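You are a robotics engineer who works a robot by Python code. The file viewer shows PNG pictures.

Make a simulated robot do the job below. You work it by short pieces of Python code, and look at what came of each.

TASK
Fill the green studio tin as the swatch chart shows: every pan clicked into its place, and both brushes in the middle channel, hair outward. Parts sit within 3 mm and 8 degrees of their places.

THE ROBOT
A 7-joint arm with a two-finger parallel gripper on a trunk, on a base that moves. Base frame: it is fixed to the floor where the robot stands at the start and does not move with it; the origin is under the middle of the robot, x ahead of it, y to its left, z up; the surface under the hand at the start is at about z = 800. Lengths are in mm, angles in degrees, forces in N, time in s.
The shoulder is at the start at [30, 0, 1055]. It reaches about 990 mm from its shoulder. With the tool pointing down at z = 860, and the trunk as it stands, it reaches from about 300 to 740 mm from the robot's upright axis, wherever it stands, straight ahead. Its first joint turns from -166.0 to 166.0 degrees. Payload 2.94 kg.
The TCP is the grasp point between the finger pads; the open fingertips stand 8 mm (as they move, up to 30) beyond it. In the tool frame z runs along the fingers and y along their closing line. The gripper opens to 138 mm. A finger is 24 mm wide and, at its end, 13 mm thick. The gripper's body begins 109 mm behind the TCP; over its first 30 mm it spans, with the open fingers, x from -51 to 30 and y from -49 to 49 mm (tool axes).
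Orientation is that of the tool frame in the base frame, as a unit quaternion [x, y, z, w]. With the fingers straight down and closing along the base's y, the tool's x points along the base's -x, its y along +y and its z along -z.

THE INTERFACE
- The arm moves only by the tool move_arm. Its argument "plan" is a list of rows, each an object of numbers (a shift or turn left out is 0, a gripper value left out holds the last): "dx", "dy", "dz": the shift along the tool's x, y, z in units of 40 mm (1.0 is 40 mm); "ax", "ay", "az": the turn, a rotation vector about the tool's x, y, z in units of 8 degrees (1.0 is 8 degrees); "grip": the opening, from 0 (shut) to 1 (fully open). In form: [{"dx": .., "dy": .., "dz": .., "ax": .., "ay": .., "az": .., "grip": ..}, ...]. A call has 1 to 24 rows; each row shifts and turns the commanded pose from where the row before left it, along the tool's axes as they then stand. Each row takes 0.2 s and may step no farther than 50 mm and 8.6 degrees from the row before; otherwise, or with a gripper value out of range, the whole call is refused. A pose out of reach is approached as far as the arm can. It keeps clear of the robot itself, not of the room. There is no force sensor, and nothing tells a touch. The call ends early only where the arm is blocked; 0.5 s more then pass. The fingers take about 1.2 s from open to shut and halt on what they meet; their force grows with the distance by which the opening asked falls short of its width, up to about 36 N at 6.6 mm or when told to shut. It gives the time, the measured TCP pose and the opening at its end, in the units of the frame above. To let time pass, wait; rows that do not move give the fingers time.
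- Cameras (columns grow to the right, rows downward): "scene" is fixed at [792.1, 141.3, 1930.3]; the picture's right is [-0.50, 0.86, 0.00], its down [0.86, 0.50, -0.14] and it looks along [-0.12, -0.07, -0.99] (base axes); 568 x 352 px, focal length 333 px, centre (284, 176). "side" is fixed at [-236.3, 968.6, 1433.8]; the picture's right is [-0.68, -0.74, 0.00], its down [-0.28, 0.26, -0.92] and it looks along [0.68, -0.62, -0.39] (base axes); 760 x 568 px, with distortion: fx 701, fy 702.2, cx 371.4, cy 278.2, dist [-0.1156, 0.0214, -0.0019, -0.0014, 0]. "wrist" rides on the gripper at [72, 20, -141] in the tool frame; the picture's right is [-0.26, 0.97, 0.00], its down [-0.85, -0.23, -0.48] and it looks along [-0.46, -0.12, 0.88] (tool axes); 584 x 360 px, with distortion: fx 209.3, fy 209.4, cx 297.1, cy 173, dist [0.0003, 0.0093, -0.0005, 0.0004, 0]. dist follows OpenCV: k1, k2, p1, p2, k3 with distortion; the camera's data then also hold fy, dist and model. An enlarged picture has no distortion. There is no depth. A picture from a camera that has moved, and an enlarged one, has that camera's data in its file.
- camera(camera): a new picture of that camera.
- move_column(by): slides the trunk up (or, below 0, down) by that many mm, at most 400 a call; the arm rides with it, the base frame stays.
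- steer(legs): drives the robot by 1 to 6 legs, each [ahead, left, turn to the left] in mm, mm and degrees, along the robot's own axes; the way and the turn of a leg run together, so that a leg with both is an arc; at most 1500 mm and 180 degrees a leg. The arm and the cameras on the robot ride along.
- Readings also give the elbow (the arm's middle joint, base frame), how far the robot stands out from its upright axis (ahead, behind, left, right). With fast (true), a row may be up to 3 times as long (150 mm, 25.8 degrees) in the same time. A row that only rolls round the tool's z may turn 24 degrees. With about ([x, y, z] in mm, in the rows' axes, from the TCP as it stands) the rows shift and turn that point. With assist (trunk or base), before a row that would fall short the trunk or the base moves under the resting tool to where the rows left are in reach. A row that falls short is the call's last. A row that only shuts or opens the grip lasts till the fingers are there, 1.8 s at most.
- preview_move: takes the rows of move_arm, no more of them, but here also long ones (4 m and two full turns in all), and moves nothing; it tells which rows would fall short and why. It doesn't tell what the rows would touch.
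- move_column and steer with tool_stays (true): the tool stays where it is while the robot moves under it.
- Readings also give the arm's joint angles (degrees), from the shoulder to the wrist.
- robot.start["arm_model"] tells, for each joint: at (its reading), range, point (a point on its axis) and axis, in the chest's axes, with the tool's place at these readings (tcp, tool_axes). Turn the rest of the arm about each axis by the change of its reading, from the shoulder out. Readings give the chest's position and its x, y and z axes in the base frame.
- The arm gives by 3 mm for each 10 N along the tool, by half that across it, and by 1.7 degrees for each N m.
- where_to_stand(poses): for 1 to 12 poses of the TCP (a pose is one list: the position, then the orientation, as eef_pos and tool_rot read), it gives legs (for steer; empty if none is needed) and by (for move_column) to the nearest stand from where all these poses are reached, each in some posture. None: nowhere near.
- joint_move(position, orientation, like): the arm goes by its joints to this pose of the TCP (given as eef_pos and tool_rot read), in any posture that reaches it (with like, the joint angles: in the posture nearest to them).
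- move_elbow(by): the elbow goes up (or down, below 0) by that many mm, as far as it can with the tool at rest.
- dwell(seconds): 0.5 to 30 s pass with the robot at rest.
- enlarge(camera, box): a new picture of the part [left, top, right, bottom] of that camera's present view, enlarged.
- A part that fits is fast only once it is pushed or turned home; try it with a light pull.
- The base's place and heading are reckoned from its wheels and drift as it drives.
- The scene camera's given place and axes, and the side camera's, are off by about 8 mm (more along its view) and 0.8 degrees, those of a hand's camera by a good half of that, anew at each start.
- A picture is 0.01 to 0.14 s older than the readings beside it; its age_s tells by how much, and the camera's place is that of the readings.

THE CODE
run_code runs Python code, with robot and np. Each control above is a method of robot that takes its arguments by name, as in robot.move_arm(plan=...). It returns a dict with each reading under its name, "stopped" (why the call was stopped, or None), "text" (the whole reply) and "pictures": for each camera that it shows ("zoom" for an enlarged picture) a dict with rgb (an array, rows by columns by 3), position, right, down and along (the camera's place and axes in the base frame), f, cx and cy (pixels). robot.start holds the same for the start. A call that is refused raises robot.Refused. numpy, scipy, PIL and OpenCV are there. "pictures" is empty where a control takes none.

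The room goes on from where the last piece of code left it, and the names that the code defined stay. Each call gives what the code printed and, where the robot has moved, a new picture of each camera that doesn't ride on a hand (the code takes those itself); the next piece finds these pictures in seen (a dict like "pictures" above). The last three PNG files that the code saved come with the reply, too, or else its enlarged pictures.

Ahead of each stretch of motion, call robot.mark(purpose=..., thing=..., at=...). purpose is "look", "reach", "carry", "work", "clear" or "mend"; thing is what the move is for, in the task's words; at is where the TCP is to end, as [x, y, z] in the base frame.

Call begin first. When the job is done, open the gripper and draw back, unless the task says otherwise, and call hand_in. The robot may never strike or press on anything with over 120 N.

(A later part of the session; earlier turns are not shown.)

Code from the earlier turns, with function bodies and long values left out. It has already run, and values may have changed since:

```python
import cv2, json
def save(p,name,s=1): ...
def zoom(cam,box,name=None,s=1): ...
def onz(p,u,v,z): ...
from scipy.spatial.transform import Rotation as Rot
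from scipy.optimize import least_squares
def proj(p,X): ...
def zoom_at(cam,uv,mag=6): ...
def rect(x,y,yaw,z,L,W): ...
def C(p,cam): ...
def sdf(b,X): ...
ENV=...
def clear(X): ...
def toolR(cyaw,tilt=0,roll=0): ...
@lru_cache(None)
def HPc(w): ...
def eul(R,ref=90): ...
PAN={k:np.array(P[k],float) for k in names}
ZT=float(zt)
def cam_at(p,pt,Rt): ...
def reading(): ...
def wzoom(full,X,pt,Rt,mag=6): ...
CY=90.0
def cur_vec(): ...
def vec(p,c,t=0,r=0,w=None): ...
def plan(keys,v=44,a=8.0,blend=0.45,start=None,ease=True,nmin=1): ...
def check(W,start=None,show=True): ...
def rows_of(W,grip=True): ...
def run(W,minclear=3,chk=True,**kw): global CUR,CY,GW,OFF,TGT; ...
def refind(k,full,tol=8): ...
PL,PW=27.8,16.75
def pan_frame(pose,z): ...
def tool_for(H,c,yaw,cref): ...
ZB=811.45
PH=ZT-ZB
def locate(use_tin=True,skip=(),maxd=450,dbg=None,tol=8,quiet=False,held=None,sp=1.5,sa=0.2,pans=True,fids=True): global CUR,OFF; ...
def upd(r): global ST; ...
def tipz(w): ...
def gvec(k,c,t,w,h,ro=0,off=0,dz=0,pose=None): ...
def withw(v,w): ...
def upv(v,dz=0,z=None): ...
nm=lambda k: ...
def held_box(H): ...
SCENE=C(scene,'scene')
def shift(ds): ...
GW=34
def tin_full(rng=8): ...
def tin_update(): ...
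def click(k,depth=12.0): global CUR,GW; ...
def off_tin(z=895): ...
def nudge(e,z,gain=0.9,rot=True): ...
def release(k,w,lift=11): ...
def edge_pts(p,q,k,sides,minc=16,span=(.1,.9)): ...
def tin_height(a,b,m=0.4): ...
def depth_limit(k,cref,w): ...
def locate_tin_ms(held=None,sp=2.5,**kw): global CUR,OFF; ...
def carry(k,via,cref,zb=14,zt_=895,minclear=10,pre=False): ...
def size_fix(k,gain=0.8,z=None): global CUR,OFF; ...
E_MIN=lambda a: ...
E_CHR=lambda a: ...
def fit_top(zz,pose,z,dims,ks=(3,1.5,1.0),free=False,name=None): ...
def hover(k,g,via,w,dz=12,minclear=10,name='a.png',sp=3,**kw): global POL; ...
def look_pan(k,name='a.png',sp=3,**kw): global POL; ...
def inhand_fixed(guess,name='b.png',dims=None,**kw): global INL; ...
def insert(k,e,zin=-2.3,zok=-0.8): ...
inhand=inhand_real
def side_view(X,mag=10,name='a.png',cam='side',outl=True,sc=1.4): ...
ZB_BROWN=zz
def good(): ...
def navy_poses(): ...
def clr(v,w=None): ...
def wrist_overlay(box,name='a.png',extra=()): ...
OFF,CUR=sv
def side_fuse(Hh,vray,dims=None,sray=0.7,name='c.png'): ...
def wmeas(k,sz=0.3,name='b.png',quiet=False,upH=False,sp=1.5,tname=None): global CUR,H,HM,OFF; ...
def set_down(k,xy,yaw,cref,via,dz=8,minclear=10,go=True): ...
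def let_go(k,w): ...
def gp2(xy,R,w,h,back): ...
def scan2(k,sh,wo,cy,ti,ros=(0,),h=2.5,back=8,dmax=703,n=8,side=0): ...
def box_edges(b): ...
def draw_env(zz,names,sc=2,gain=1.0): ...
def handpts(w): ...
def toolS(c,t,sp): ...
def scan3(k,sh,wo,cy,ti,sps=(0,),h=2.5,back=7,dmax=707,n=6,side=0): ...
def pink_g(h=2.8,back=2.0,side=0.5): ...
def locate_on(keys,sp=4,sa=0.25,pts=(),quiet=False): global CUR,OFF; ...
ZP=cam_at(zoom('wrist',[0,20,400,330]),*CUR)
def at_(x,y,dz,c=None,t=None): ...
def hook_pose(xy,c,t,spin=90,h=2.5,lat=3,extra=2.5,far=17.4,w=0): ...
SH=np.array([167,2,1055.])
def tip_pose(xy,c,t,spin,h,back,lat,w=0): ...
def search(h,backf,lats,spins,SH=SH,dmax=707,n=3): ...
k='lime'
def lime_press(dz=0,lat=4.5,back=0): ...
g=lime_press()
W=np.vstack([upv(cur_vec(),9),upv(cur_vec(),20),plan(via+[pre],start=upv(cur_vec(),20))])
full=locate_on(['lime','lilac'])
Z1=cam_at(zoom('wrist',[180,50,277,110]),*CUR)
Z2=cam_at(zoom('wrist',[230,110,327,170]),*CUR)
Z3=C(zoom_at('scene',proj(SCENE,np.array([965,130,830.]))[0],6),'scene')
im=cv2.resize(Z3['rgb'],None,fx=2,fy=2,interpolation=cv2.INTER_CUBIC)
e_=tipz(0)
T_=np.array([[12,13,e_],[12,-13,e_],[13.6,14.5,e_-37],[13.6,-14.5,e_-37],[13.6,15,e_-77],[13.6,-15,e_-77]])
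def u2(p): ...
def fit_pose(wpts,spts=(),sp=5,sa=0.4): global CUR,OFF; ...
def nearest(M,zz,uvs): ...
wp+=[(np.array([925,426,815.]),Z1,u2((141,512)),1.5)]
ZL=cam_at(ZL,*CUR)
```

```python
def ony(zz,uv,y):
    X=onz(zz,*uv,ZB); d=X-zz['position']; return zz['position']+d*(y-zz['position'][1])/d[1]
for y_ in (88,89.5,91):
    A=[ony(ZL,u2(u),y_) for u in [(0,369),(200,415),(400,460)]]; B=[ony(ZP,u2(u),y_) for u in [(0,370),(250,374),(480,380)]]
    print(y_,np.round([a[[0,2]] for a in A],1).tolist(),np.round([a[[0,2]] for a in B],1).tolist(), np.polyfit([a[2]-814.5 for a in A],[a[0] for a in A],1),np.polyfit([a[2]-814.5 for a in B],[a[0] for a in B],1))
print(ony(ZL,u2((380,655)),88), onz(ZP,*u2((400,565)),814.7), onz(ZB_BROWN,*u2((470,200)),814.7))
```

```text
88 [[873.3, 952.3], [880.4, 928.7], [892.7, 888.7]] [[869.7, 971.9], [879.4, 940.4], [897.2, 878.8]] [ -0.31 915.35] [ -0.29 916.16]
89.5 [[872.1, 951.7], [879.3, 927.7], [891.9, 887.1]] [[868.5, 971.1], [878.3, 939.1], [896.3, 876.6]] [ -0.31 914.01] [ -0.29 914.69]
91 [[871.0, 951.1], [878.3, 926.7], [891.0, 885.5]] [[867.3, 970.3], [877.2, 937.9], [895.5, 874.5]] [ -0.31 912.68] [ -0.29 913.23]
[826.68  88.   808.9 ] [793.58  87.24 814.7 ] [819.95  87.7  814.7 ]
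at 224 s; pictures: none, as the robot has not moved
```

```python
a_=np.arctan(0.30); A_=np.array([[-np.sin(a_),0,np.cos(a_)],[0,1,0],[-np.cos(a_),0,-np.sin(a_)]])
for n_,y_ in (('ribR',89.3),('ribL',340.5)):
    c_=np.array([914.5,y_,814.5])+A_[0]*100+A_[2]*22.5; ENV[n_]=(c_,A_,np.array([105,2.0,22.5])); ENV[n_+'2']=(np.array([830,y_,860.]),np.eye(3),np.array([45,2.0,46.]))
LC,LT=-26.4,65.3
g=lime_press(0,lat=5,back=1); g[3:6]=cur_vec()[3:6]; print(g,clr(g))
m=upv(g,6); W=plan([m],v=18); run(W,minclear=6)
def scene_hand(name='c.png',X=None):
    z=C(zoom_at('scene',proj(SCENE,CUR[0]+CUR[1]@[0,0,-5] if X is None else X)[0],6),'scene'); im=cv2.resize(z['rgb'],None,fx=2,fy=2,interpolation=cv2.INTER_CUBIC); h=GW/2; e_=tipz(GW)
    T_=np.array([[13.6,s*(h+a),e_-b] for s in (1,-1) for a,b in ((13,37),(13.9,77))]+[[-12,s*(h+11),e_] for s in (1,-1)])
    for q in (proj(z,T_@CUR[1].T+CUR[0])+.5)*2-.5: cv2.circle(im,(int(round(q[0])),int(round(q[1]))),3,(255,0,0),-1)
    for p_ in PAN.values(): cv2.polylines(im,[np.round(((proj(z,rect(*p_,ZT,PL,PW))+.5)*2-.5)*16).astype(np.int32)],True,(255,0,255),1,cv2.LINE_AA,4)
    save(im,name); return z
Z3=scene_hand(); Z1=cam_at(zoom('wrist',[170,40,364,160]),*CUR); save(draw_env(Z1,['cbase','ribL'],2,1.2),'a.png')
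```

```text
[968.6  137.55 844.87 -26.38  65.28   0.16   0.  ] {'chart': 40.2, 'cbase': 26.7, 'wallB': 55.4, 'ribR': 6.4, 'ribR2': 13.8}
check rows 4 {'chart': 36.7, 'cbase': 31.6, 'wallB': 55.4, 'ribR': 7.3, 'ribR2': 14.9} low 828.5 ik 0.0 d 703..706 q [ 7. 81. -0. 31. 72. 64. 76.]
t=225.4 [965.8, 140.8, 851.9] w 0.2 q [ 7 80  1 34 73 63 74] 
  reading-target [-0.33 -0.22 -0.33 -0.03  0.02 -0.06]
at 225 s; pictures: scene, side, c.png, a.png
```

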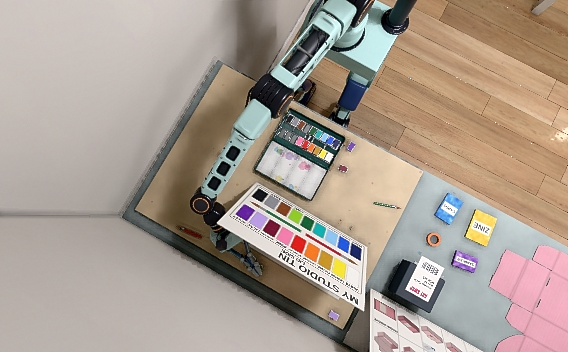

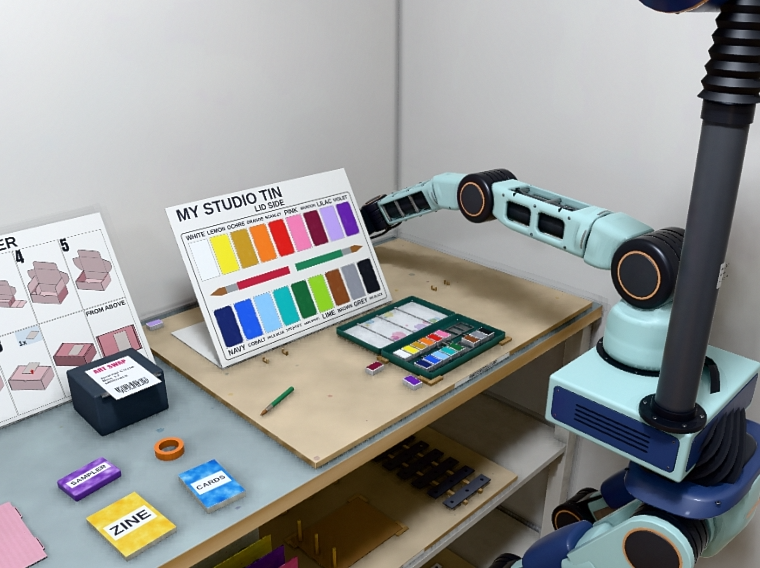

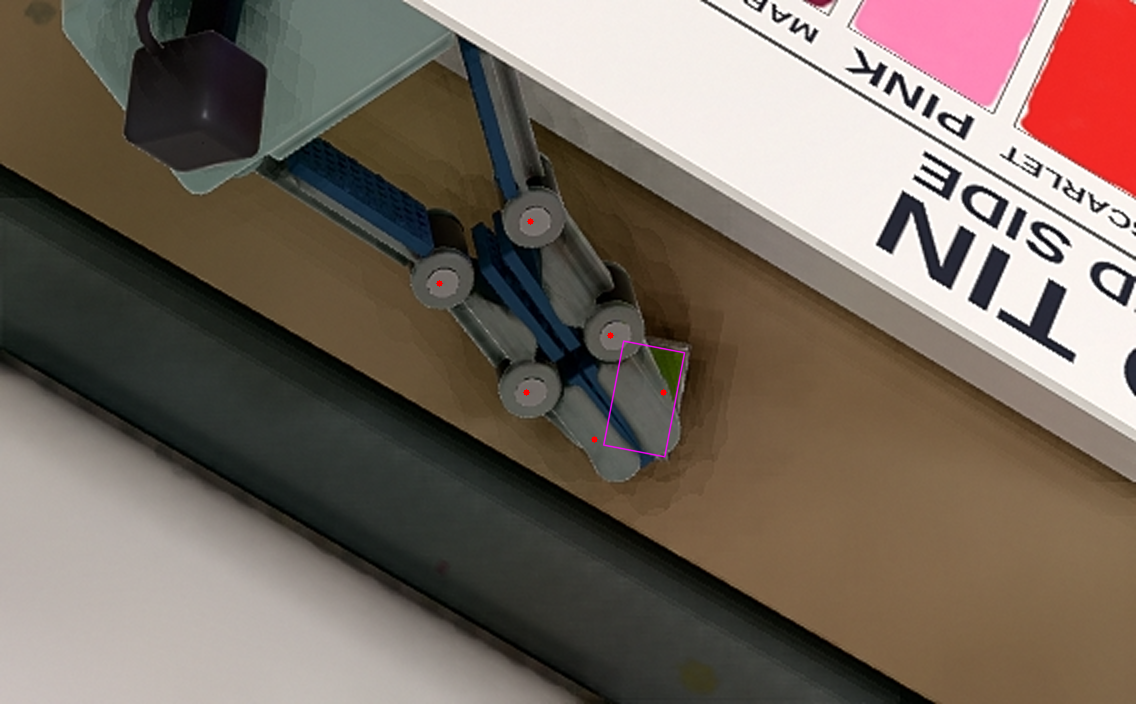

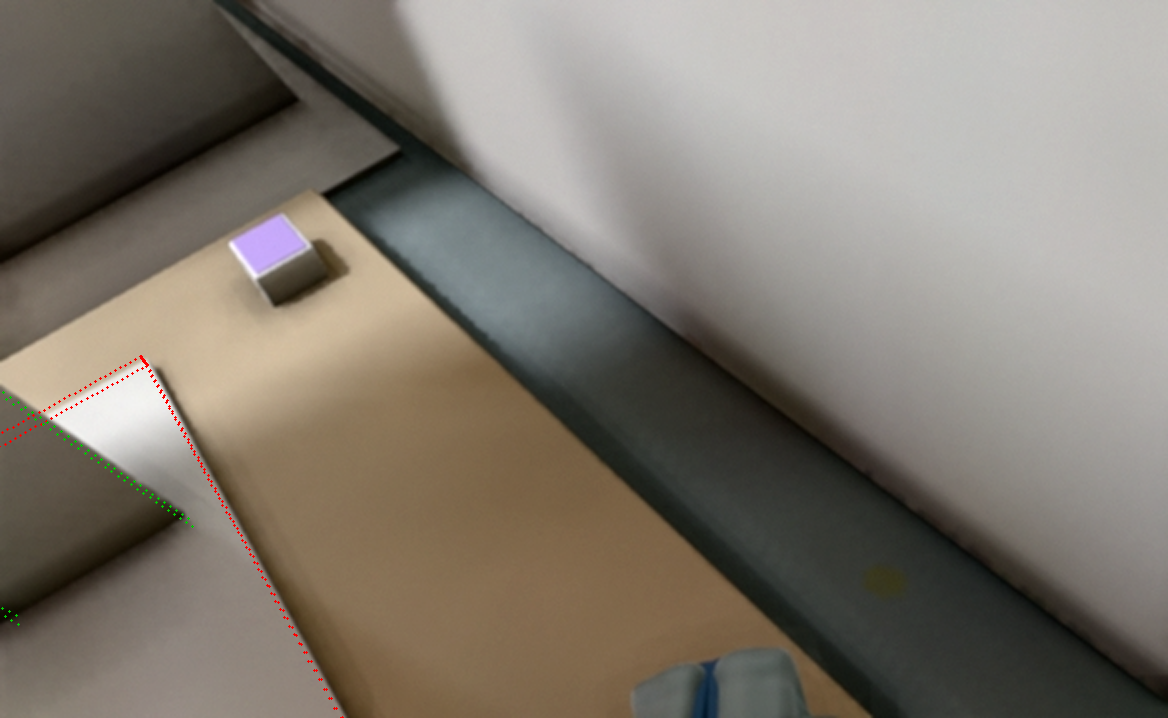

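```python
robot.mark(purpose='work',thing=nm(k)+' (draw it out from behind the chart)',at=[965,92,g[2]])
c0=cur_vec(); p0=upv(g,-3.3); W=[upv(g,2),upv(g,-1.5),p0]
for a in (4,12,22,32,41,45):
    v=p0.copy(); v[:2]+=[-a*0.07,-a]; W.append(v)
run(np.array(W),minclear=4); CUR_CMD=CUR
Z3=scene_hand(); print(reading()[1])
```

```text
check rows 9 {'chart': 38.5, 'cbase': 22.2, 'wallB': 55.4, 'ribR': 6.0, 'ribR2': 13.5} low 819.2 ik 0.0 d 702..707 q [11. 84. -1. 26. 71. 68. 76.]
t=227.5 [961.8, 99.2, 845.4] w 0.2 q [11 82  1 32 72 67 73] 
  reading-target [-0.87  4.98  3.6   1.02  0.9  -0.89]
[964.05  98.   846.2 ]
at 228 s; pictures: scene, side, c.png
```

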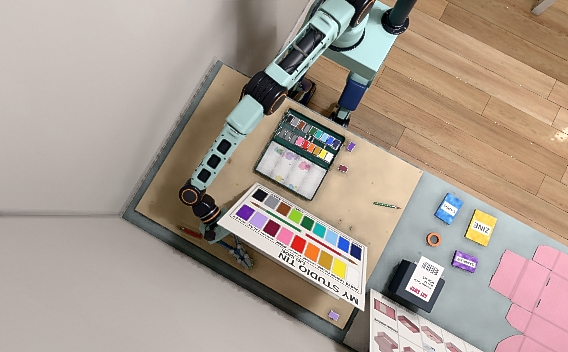

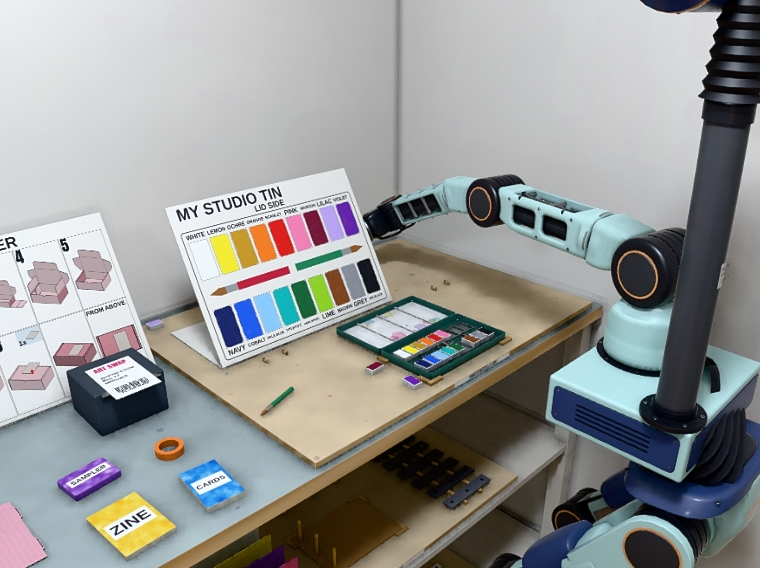

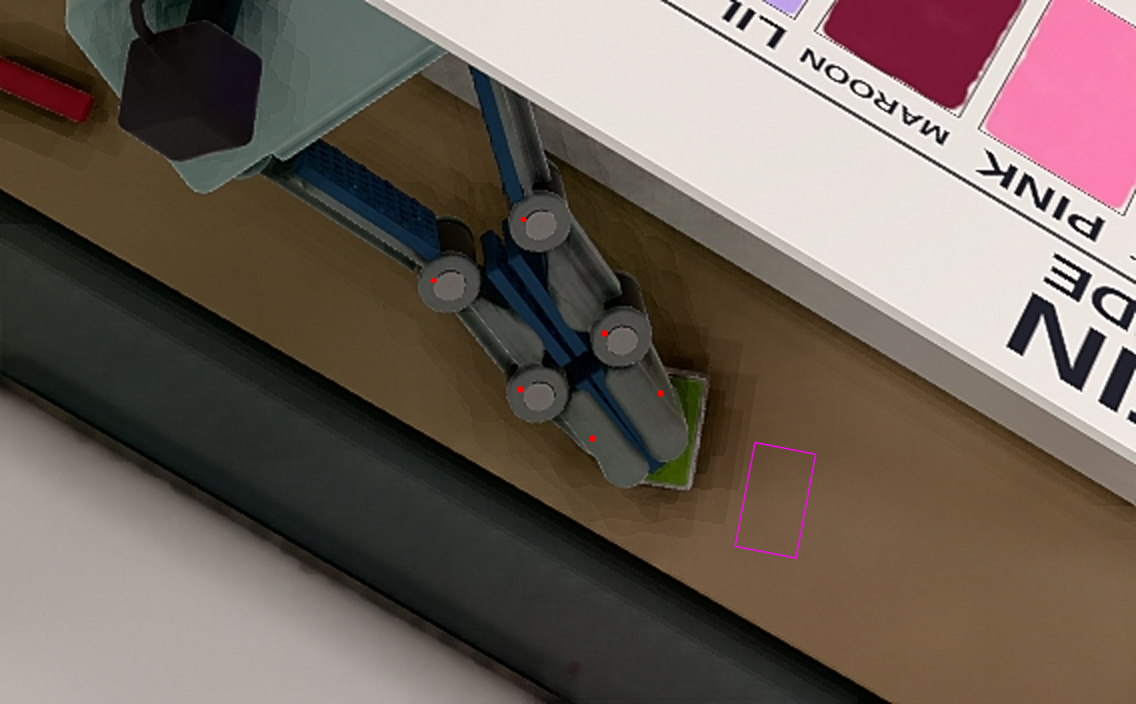

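```python
c0=cur_vec(); piv=c0[:3]+CUR[1]@[-12,0,tipz(0)]; W=[]
for a in (6,16,27,38,47,52):
    v=c0.copy(); v[3]-=7*a/52; v[:3]=piv+[-a*0.10,-a,0]-toolR(*v[3:6])@[-12,0,tipz(0)]; W.append(v)
v=W[-1]; W+=[upv(v,5),upv(v,13)]
v2=upv(v,21); v2[:2]+=[-3,-10]; v2[4]=58; v2[6]=25; v3=upv(v,22); v3[:2]+=[-4,-12]; v3[4]=51; v3[6]=46; W+=[v2,v3]
run(np.array(W),minclear=8)
Z3=scene_hand(); full=cam_at(reading()[0],*CUR); save(full,'a.png',1.6)
```

```text
check rows 10 {'chart': 36.9, 'cbase': 18.6, 'wallB': 50.1, 'ribR': 26.8, 'ribR2': 51.2} low 819.2 ik 0.0 d 678..703 q [10. 70. -8. 44. 65. 62. 81.]
t=230.0 [951.3, 33.6, 864.1] w 46.1 q [  8  70 -10  45  67  62  81] 
  reading-target [-0.18 -3.78 -3.42 -0.26 -1.1   0.08]
at 230 s; pictures: scene, side, c.png, a.png
```

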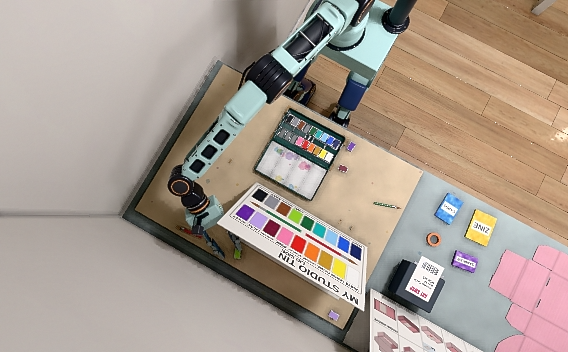

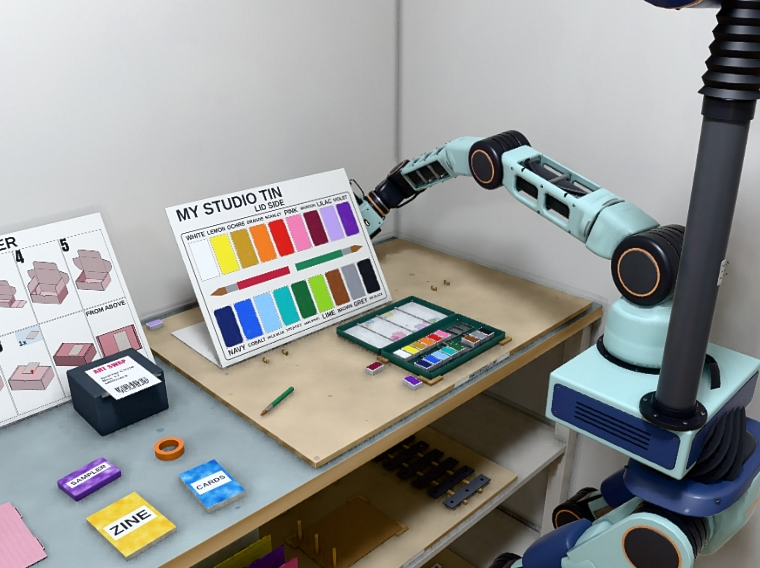

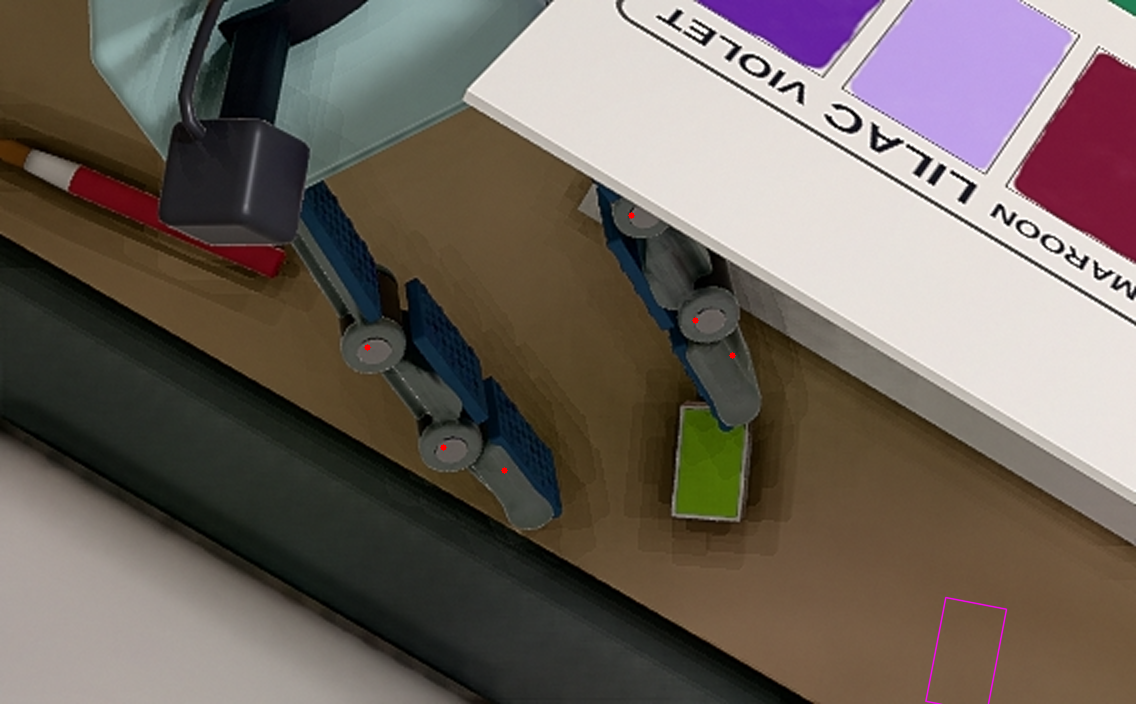

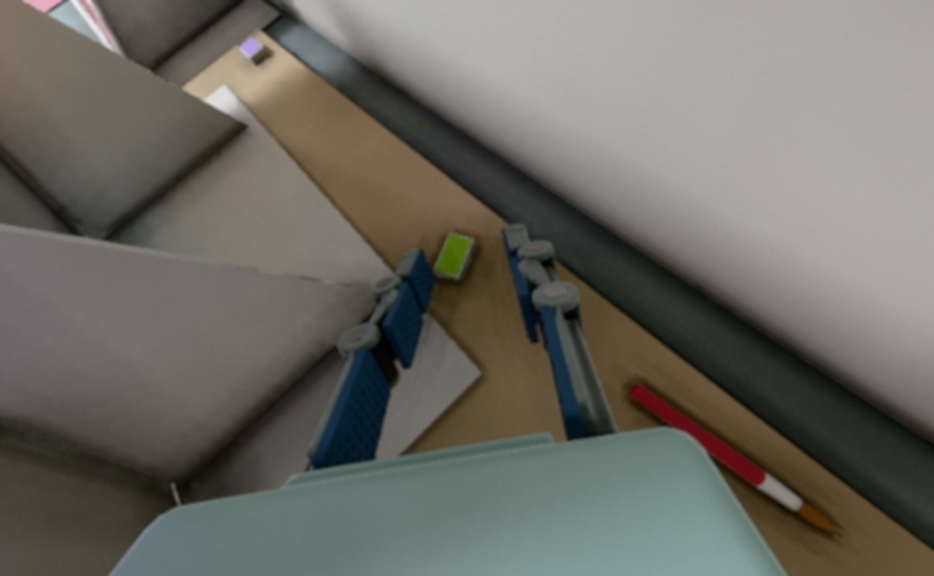

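```python
q=np.array([onz(Z3,*u2(u),ZT) for u in [(683,408),(744,412),(739,517),(677,515)]]); d=q[3]-q[0]+q[2]-q[1]; p0=np.r_[q.mean(0)[:2],np.degrees(np.arctan2(d[1],d[0]))]
PAN[k]=fit_top(Z3,p0,ZT,np.array([PL,PW]),ks=(1.5,1.0))
full=locate_on(['lime','lilac'],sp=4,sa=0.5); print(refind(k,full))
ZQ=cam_at(zoom('wrist',[150,120,450,300]),*CUR); save(draw_env(ZQ,['cbase','ribR'],2,1.4),'a.png')
for wo,cys in ((32,range(-64,-44,3)),(38,range(-46,-34,3)),(42,range(-34,-20,3))):
    for c in cys:
        best=None
        for t in range(40,73,4):
            R=toolR(c,t); p=gp2(PAN[k][:2],R,20,2.5,4); d=np.linalg.norm(p-272*R[:,2]-SH); P=HPc(wo); X=P@R.T+p; cl=clear(X); cb=cl.pop('cbase'); wk=min(cl,key=cl.get); body=X[P[:,2]<-60][:,2].min()-ZB
            o=(min(cl[wk],body+4),c,t,wo,d,cb,wk,P[np.argmin(sdf(ENV[wk],X))])
            if d<707 and (best is None or o[0]>best[0]): best=o
        if best: print('clear %.1f cyaw %d tilt %d w %d d %.0f cbase %.1f %s'%best[:7],best[7])
```

```text
fit [963.77  70.56  25.9   27.84  16.75] inl [21  7 21 21]
  located [953.02  32.21 861.7 ] [-33.66  50.89   0.37] shift [-1.13  2.46 -1.87] sd [0.46 0.64 1.29] ['lime', 'lilac']
lime seen [963.76  70.5   26.    27.86  16.77] diff [-0.01 -0.06  0.09]
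[963.76  70.5   26.  ]
clear -1.9 cyaw -64 tilt 48 w 32 d 607 cbase 18.2 chart [  27.86  -17.68 -191.67]
clear -1.7 cyaw -61 tilt 40 w 32 d 639 cbase 21.3 chart [ -30.  -49. -175.]
clear -1.7 cyaw -58 tilt 56 w 32 d 600 cbase 13.7 chart [  15.9   -28.92 -183.33]
clear -1.5 cyaw -55 tilt 72 w 32 d 591 cbase 6.1 chart [  25.  -49. -175.]
clear 3.0 cyaw -52 tilt 72 w 32 d 602 cbase 6.1 chart [  30.    -49.   -170.29]
clear 7.1 cyaw -49 tilt 72 w 32 d 613 cbase 6.1 ribR [-13.6  -39.57  -4.83]
clear 9.3 cyaw -46 tilt 64 w 32 d 627 cbase 9.7 ribR [-13.6  -39.57  -4.83]
clear 7.8 cyaw -46 tilt 48 w 38 d 650 cbase 14.5 chart [ -15.  -49. -175.]
clear 9.7 cyaw -43 tilt 48 w 38 d 659 cbase 13.8 ribR [-13.6  -42.57  -4.73]
clear 11.1 cyaw -40 tilt 44 w 38 d 675 cbase 13.7 ribR [-13.6  -42.57  -4.73]
clear 12.5 cyaw -37 tilt 40 w 38 d 692 cbase 13.6 ribR [-13.6  -42.57  -4.73]
clear 12.7 cyaw -34 tilt 68 w 42 d 674 cbase 6.8 ribR [ -4.53 -42.77  -1.02]
clear 14.5 cyaw -31 tilt 68 w 42 d 687 cbase 6.4 ribR [  0.   -42.77  -1.02]
clear 16.4 cyaw -28 tilt 68 w 42 d 701 cbase 6.1 ribR [  4.53 -42.77  -1.02]
at 230 s; pictures: a.png
```

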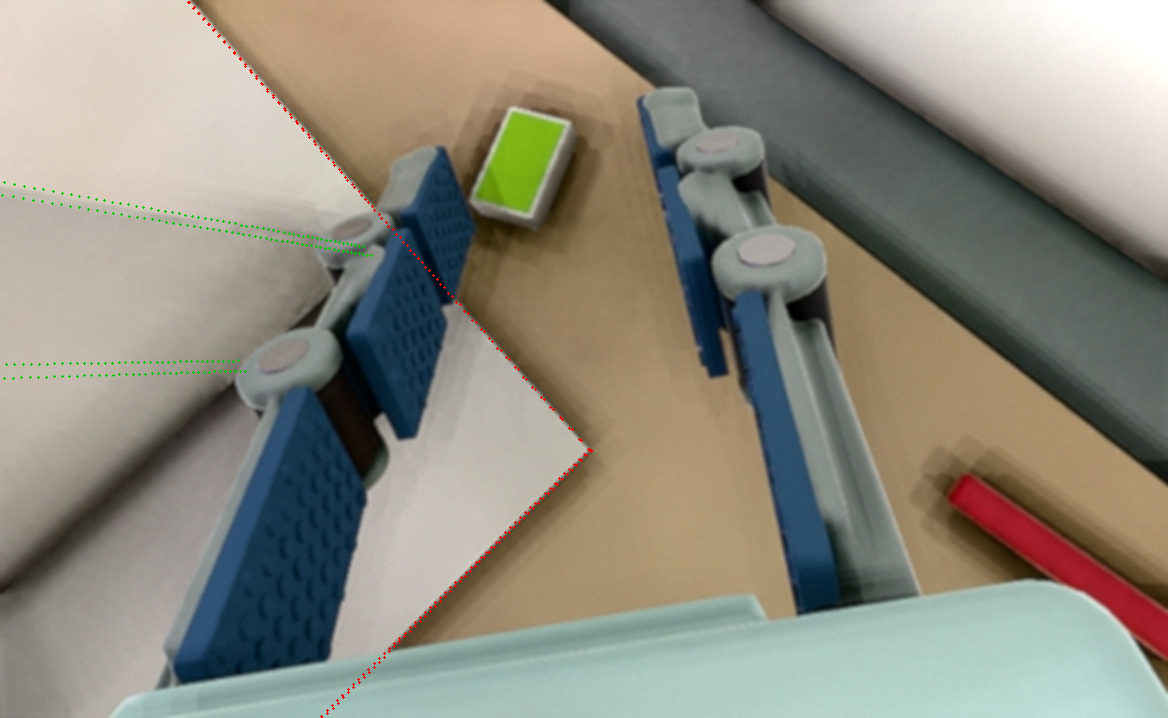

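```python
LC,LT=-42,58
def lime_g(h=3.0):
    R=toolR(LC,LT); return vec(gp2(PAN[k][:2],R,40,h,2.5)+10*R[:,1],LC,LT,0,56)
g=lime_g(); print(g,clr(g),clr(upv(g,12)))
robot.mark(purpose='reach',thing=nm(k),at=list(g[:3]))
m=upv(g,13); W=plan([m],v=16); run(W,minclear=9); full=locate_on(['lime','lilac'],sp=3,sa=0.4); print(refind(k,full),cur_vec()-m,clr(cur_vec()))
ZQ=cam_at(zoom('wrist',[150,120,450,300]),*CUR); save(draw_env(ZQ,['cbase','ribR'],2,1.4),'a.png'); Z3=scene_hand()
```

```text
[959.99  51.42 840.63 -42.    58.     0.    56.  ] {'chart': 22.1, 'cbase': 11.5, 'wallB': 39.5, 'ribR': 10.8, 'ribR2': 35.1} {'chart': 18.2, 'cbase': 20.3, 'wallB': 39.5, 'ribR': 12.7, 'ribR2': 35.1}
check rows 2 {'chart': 17.9, 'cbase': 19.2, 'wallB': 39.5, 'ribR': 12.9, 'ribR2': 35.1} low 827.7 ik 0.0 d 650..676 q [ 9. 66. -3. 60. 79. 50. 69.]
t=230.7 [956.5, 52.9, 856.3] w 56.1 q [10 66 -3 60 79 50 68] 
  reading-target [-1.42 -1.45 -0.11  0.04  0.13 -0.09]
  located [959.05  51.07 852.26] [-42.05  58.03   0.18] shift [-0.94 -0.35 -1.37] sd [0.41 0.61 1.13] ['lime', 'lilac']
lime seen [963.8   70.57  25.99  27.74  16.78] diff [0.03 0.01 0.08]
[963.8   70.57  25.99] [-0.94 -0.35 -1.37 -0.05  0.03  0.18  0.  ] {'chart': 18.6, 'cbase': 19.4, 'wallB': 40.4, 'ribR': 12.5, 'ribR2': 34.8}
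at 231 s; pictures: scene, side, a.png, c.png
```

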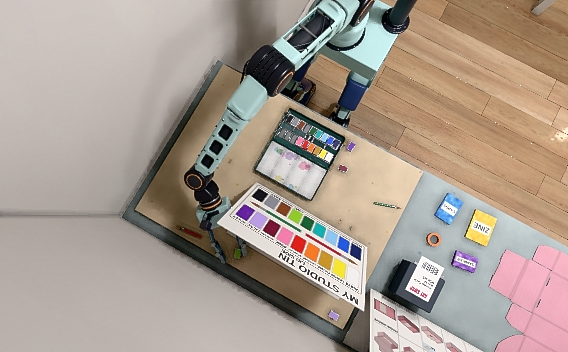

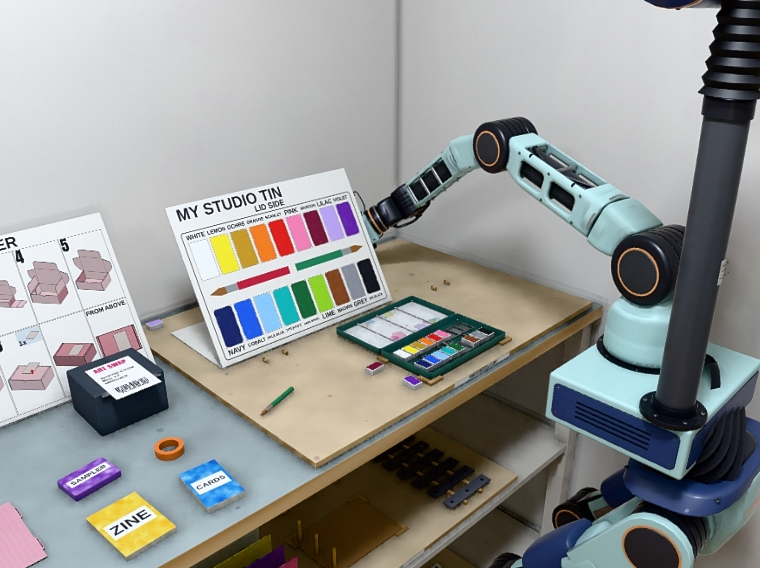

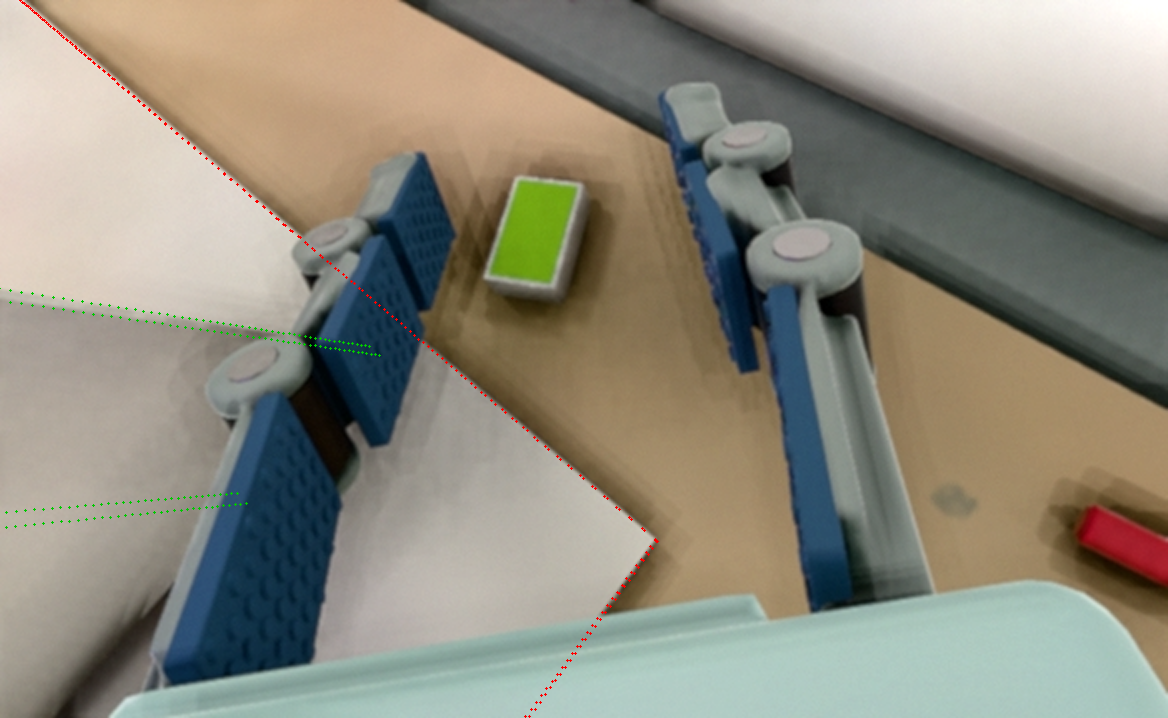

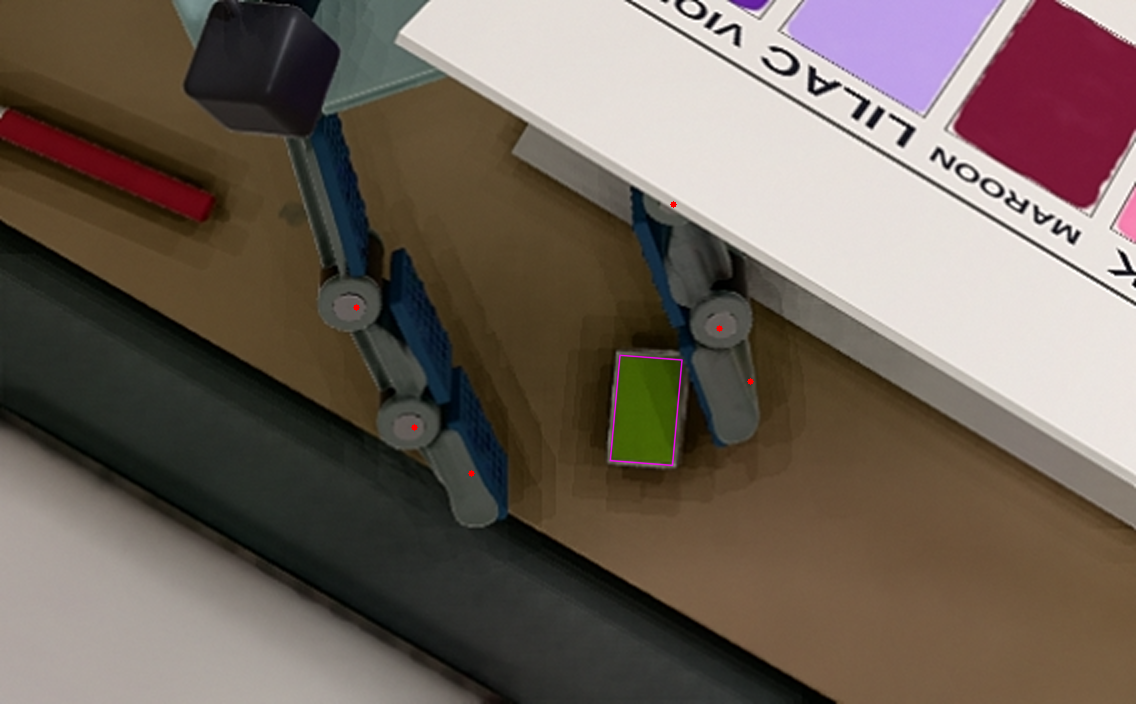

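```python
g=lime_g(2.8); g[3:6]=cur_vec()[3:6]; c0=cur_vec()
run(np.array([c0+(g-c0)*a for a in (.5,.87,1)]),chk=False); full=locate_on(['lime','lilac'],sp=1.5); print(cur_vec()-g)
assert abs(cur_vec()[2]-g[2])<2.5
r=upd(robot.move_arm(plan=[{'grip':36/138},{'grip':0}])); GW=0
full=cam_at(reading()[0],*CUR); zz=wzoom(full,CUR[0]+CUR[1]@[-8,0,25],*CUR,5); save(zz,'a.png',2); Z3=scene_hand()
```

```text
t=231.7 [958.1, 54.2, 843.6] w 56.1 q [10 67 -3 59 79 50 68] 
  reading-target [ 1.68  2.02  0.14 -0.13 -0.04  0.35]
  located [960.6   52.47 840.77] [-41.96  58.02   0.26] shift [0.61 1.05 0.34] sd [0.35 0.54 0.84] ['lime', 'lilac']
[ 0.61  1.05  0.34  0.09 -0.01  0.08  0.  ]
t=232.8 [957.6, 54.1, 844.0] w 19.3 q [10 67 -3 60 79 50 68]
at 233 s; pictures: scene, side, a.png, c.png
```

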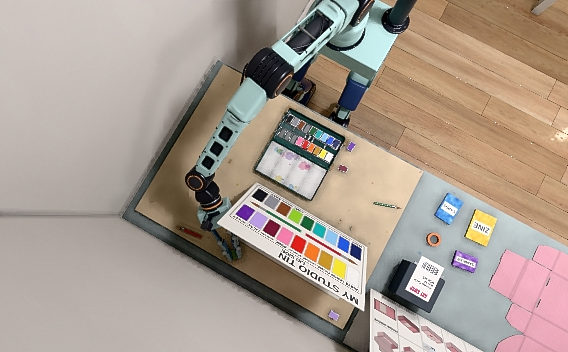

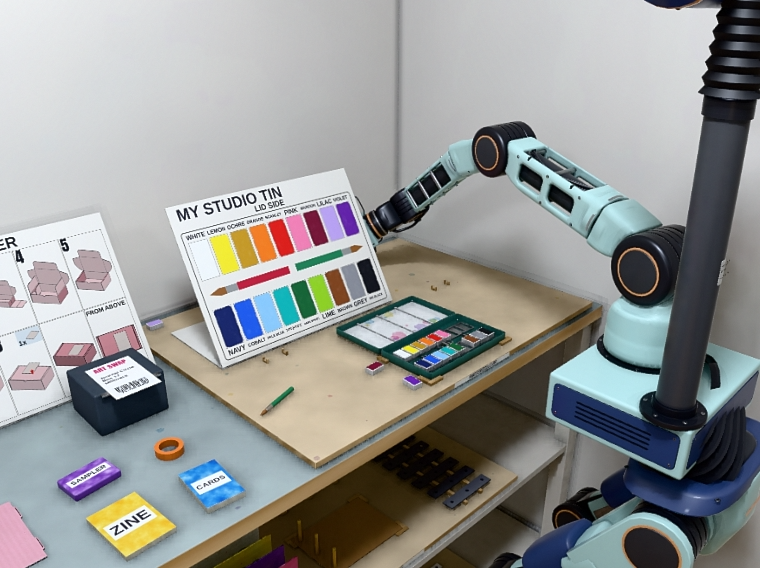

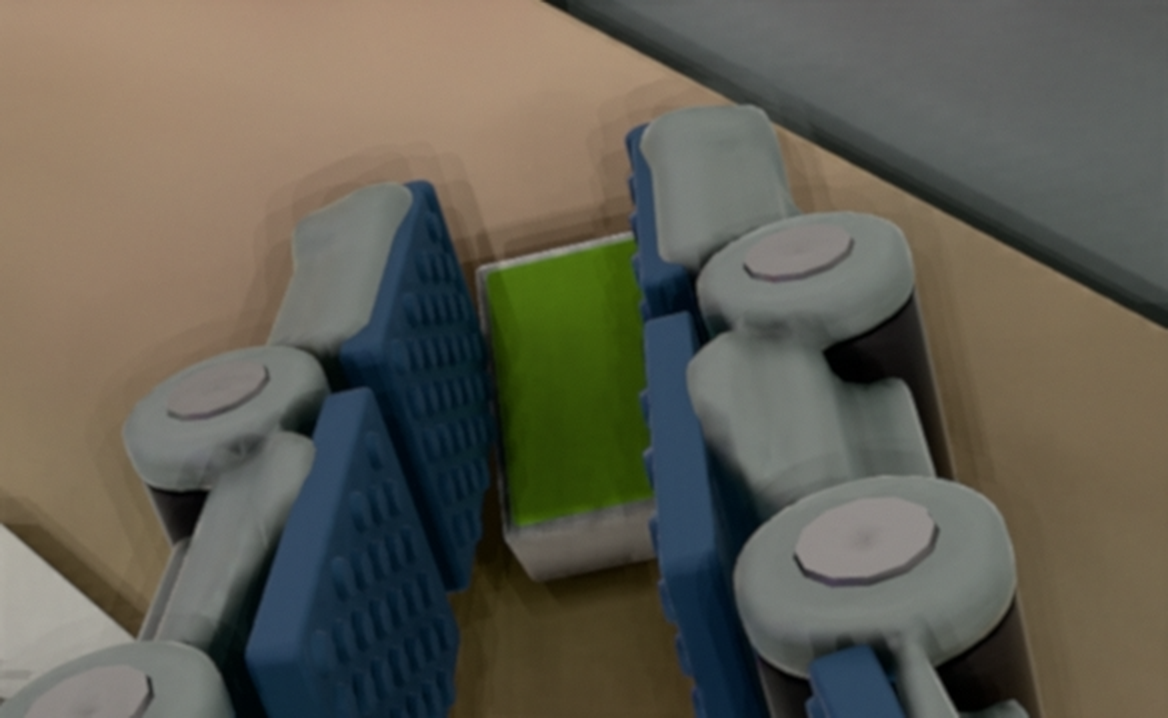

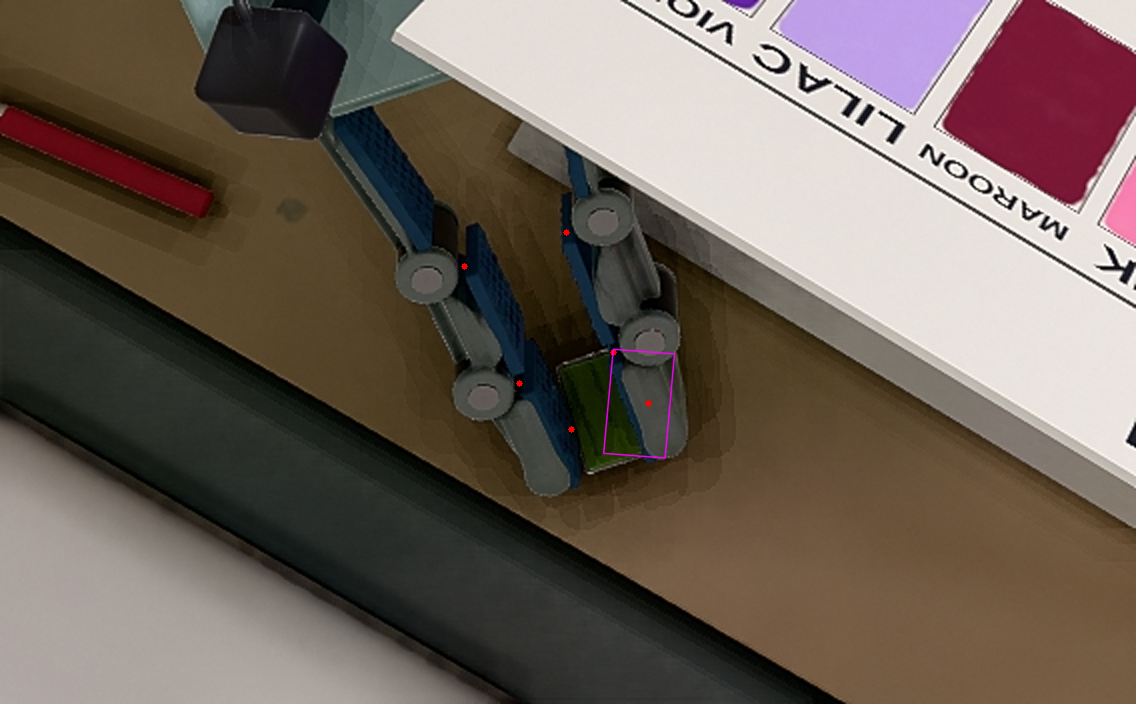

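```python
a,b=onz(zz,*u2((483,272)),ZT),onz(zz,*u2((514,528)),ZT); PAN[k]=np.r_[((a+b)/2+PW/2*CUR[1][:,1])[:2],CY+90]; print(PAN[k],np.linalg.norm(a-b))
c,Rp=pan_frame(PAN[k],ZT); ct=CUR[1].T@(c-CUR[0]); ct[1]=0; H=inhand((ct,CUR[1].T@Rp),sz=0.3,name='b.png'); PAN.pop(k); c0=cur_vec()
via=[at_(961,42,9),at_(955,-8,18),at_(915,-58,28),at_(820,-82,34,-46),at_(690,-86,34,-54)]
tg=tool_for(H,np.r_[625,-80,ZT],33,-57); W=plan(via+[upv(tg,26),upv(tg,8)]); print(tg); c=check(W); t=robot.preview_move(plan=rows_of(W))['text']; print(t)
if c>10 and 'every row' in t: set_down(k,[625,-80],33,-57,via,minclear=10,go=False); save(cam_at(reading()[0],*CUR),'a.png',1.6)
```

```text
[970.38  63.37  47.95] 27.989197313606287
  in hand [-8.05  0.13 22.27] change [-0.07  0.13  0.03  0.1   0.17  0.24] inliers [12, 18, 21]
[612.64 -87.91 840.8  -57.    58.19   0.08    nan]
check rows 12 {'chart': 28.1, 'cbase': 24.5, 'wallR': 52.0, 'ribR': 46.6} low 821.2 ik 0.0 d 335..656 q [ 35.  35.  -6. 135. 100.  59.  13.]
every row is in reach
check rows 12 {'chart': 28.1, 'cbase': 24.5, 'wallR': 52.0, 'ribR': 46.6} low 821.2 ik 0.0 d 335..656 q [ 35.  35.  -6. 135. 100.  59.  13.]
t=235.7 [610.9, -85.7, 851.9] w 19.3 q [ 34  35  -7 135 101  59  12] 
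  reading-target [-0.59 -0.66 -0.97  0.61 -0.11 -0.65]
  located [610.18 -88.36 850.45] [-56.72  58.05  -0.25] shift [-2.46 -0.45  1.65] sd [0.11 0.1  0.1 ] ['maroon', 'violet', 'lemon', 'cobalt', 'scarlet', 'dgreen', 'orange', 'turq', 'ochre', 'pblue', 'navy', 'pink'] fid 8 tin [9] rms 0.72
  pan bottom corners above the board [9.55 9.62 9.68 9.61]
at 236 s; pictures: scene, side, b.png, a.png
```

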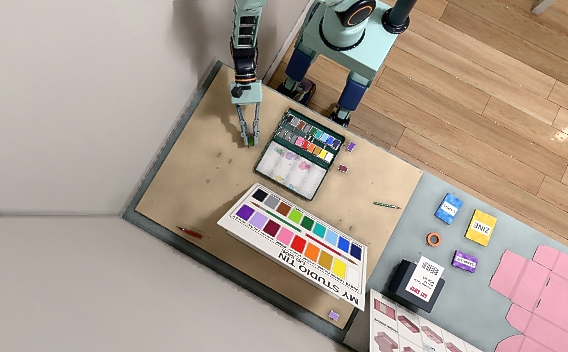

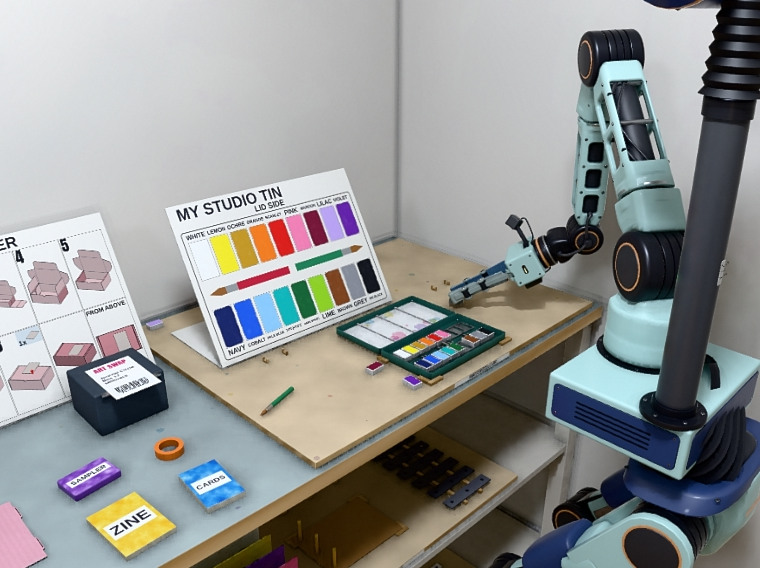

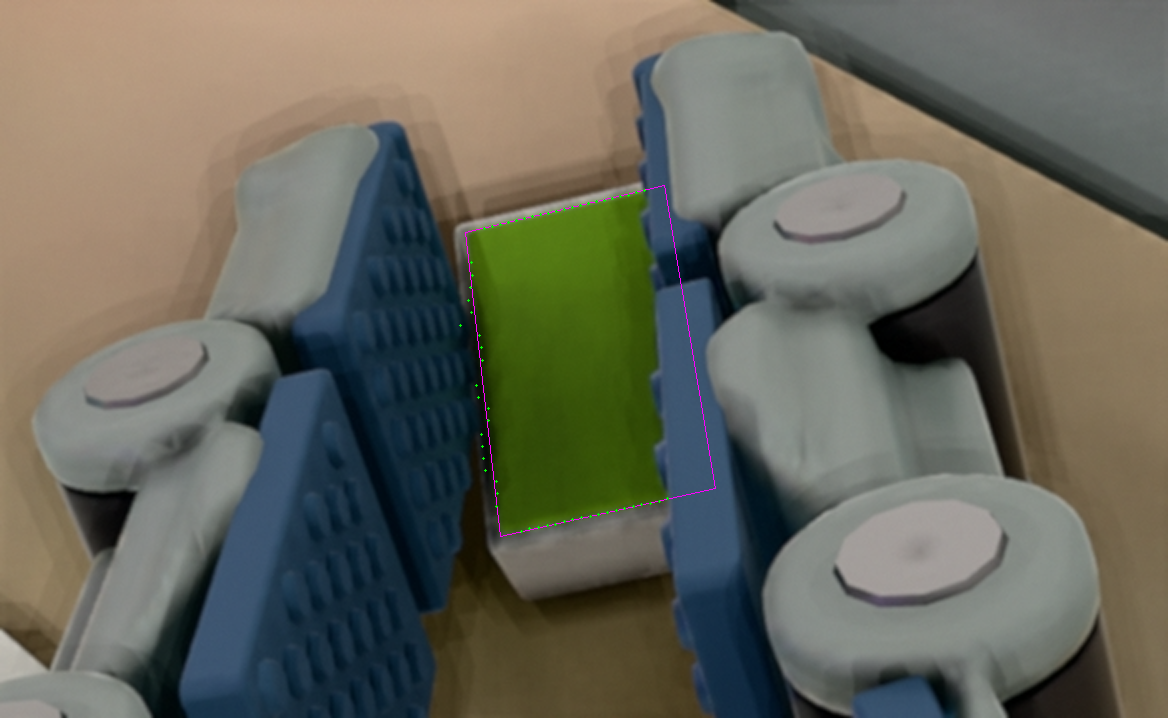

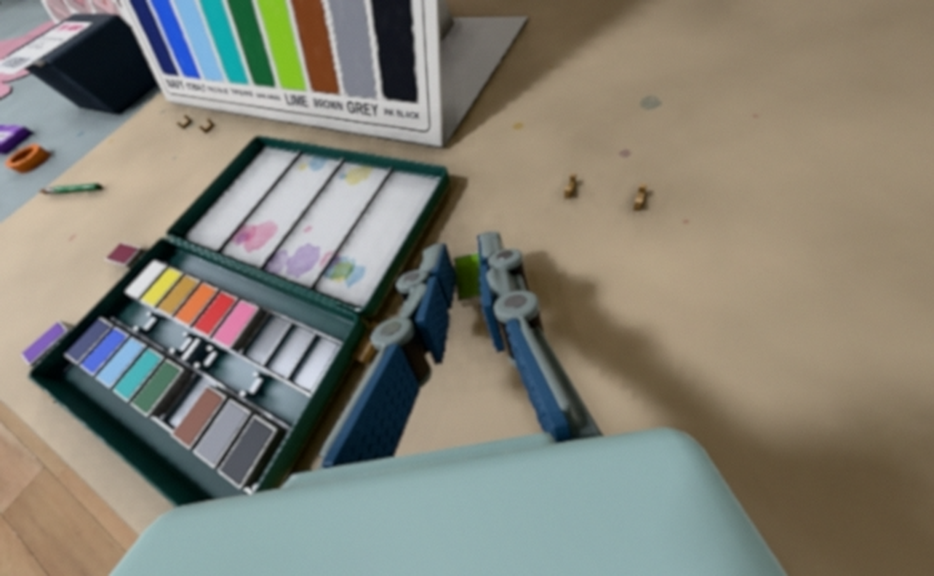

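```python
def lower_to_board(k,flat=True):
    global H
    H=inhand(H,sz=0.3,sa=1,flat=flat,name='b.png')
    P_=rect(0,0,0,0,30,19)@H[1].T+H[0]-PH*H[1][:,2]; zb=(P_@CUR[1].T+CUR[0])[:,2]-ZB; print(zb)
    d=-(zb.min()-0.2); c0=cur_vec(); run(np.array([upv(c0,d*.55),upv(c0,d*.9),upv(c0,d)]),chk=False)
    locate(use_tin=True,held=held_box(H),sp=1.5); zb=(P_@CUR[1].T+CUR[0])[:,2]-ZB; print(zb); assert zb.min()<2.5
lower_to_board(k)
robot.mark(purpose='reach',thing=nm(k)+' (end grip)',at=list(CUR[0]))
let_go(k,54); print(PAN[k])
g=gvec(k,PAN[k][2],26,30,4.6,off=0); A=upv(g,7); A[6]=50
m=upv(gvec(k,-36,37,30,4.6),9); m[6]=54
W=plan([m,A]); run(W,minclear=10); full=locate(use_tin=True,sp=2.5,skip=[k]); PAN[k]=fit_top(wzoom(full,np.r_[PAN[k][:2],ZT],*CUR),PAN[k],ZT,np.array([PL,PW]),free=True,name='a.png')
```

```text
in hand [-7.98  0.01 22.16] change [ 0.07 -0.12 -0.11  0.01  0.06 -0.01] inliers [5, 17, 21]
[9.66 9.76 9.82 9.71]
t=236.4 [611.1, -84.1, 843.9] w 19.3 q [ 34  36  -7 135 102  60  11] 
  reading-target [ 0.03  2.13  0.86 -0.08  0.05  0.11]
  located [609.62 -87.09 841.88] [-56.84  58.02  -0.15] shift [-0.56  1.27  0.89] sd [0.12 0.11 0.1 ] ['maroon', 'lemon', 'cobalt', 'scarlet', 'dgreen', 'orange', 'turq', 'ochre', 'pblue', 'navy', 'pink'] fid 8 tin [8] rms 0.71
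[1.08 1.2  1.24 1.12]
t=237.2 [610.5, -84.5, 842.6] w 53.6 q [ 34  37  -7 135 102  60  11] 
[621.85 -79.18  32.96]
check rows 14 {'wallR': 55.3} low 816.4 ik 0.0 d 341..555 q [ 12.  42. -11.  89.  23.  73.  24.]
t=240.4 [626.0, -81.7, 856.9] w 50.3 q [ 13  42 -10  89  23  73  24] 
  reading-target [ 0.67  2.79 -0.17 -0.06  0.46 -0.27]
  located [626.51 -84.33 855.54] [32.8  26.31  0.21] shift [ 1.73 -0.64  0.23] sd [0.46 0.16 0.42] ['grey', 'black'] fid 2 tin [6] rms 0.62
  fit [622.88 -78.65  32.83  27.99  16.91] inl [21 21 21 21]
at 240 s; pictures: scene, side, b.png, a.png
```

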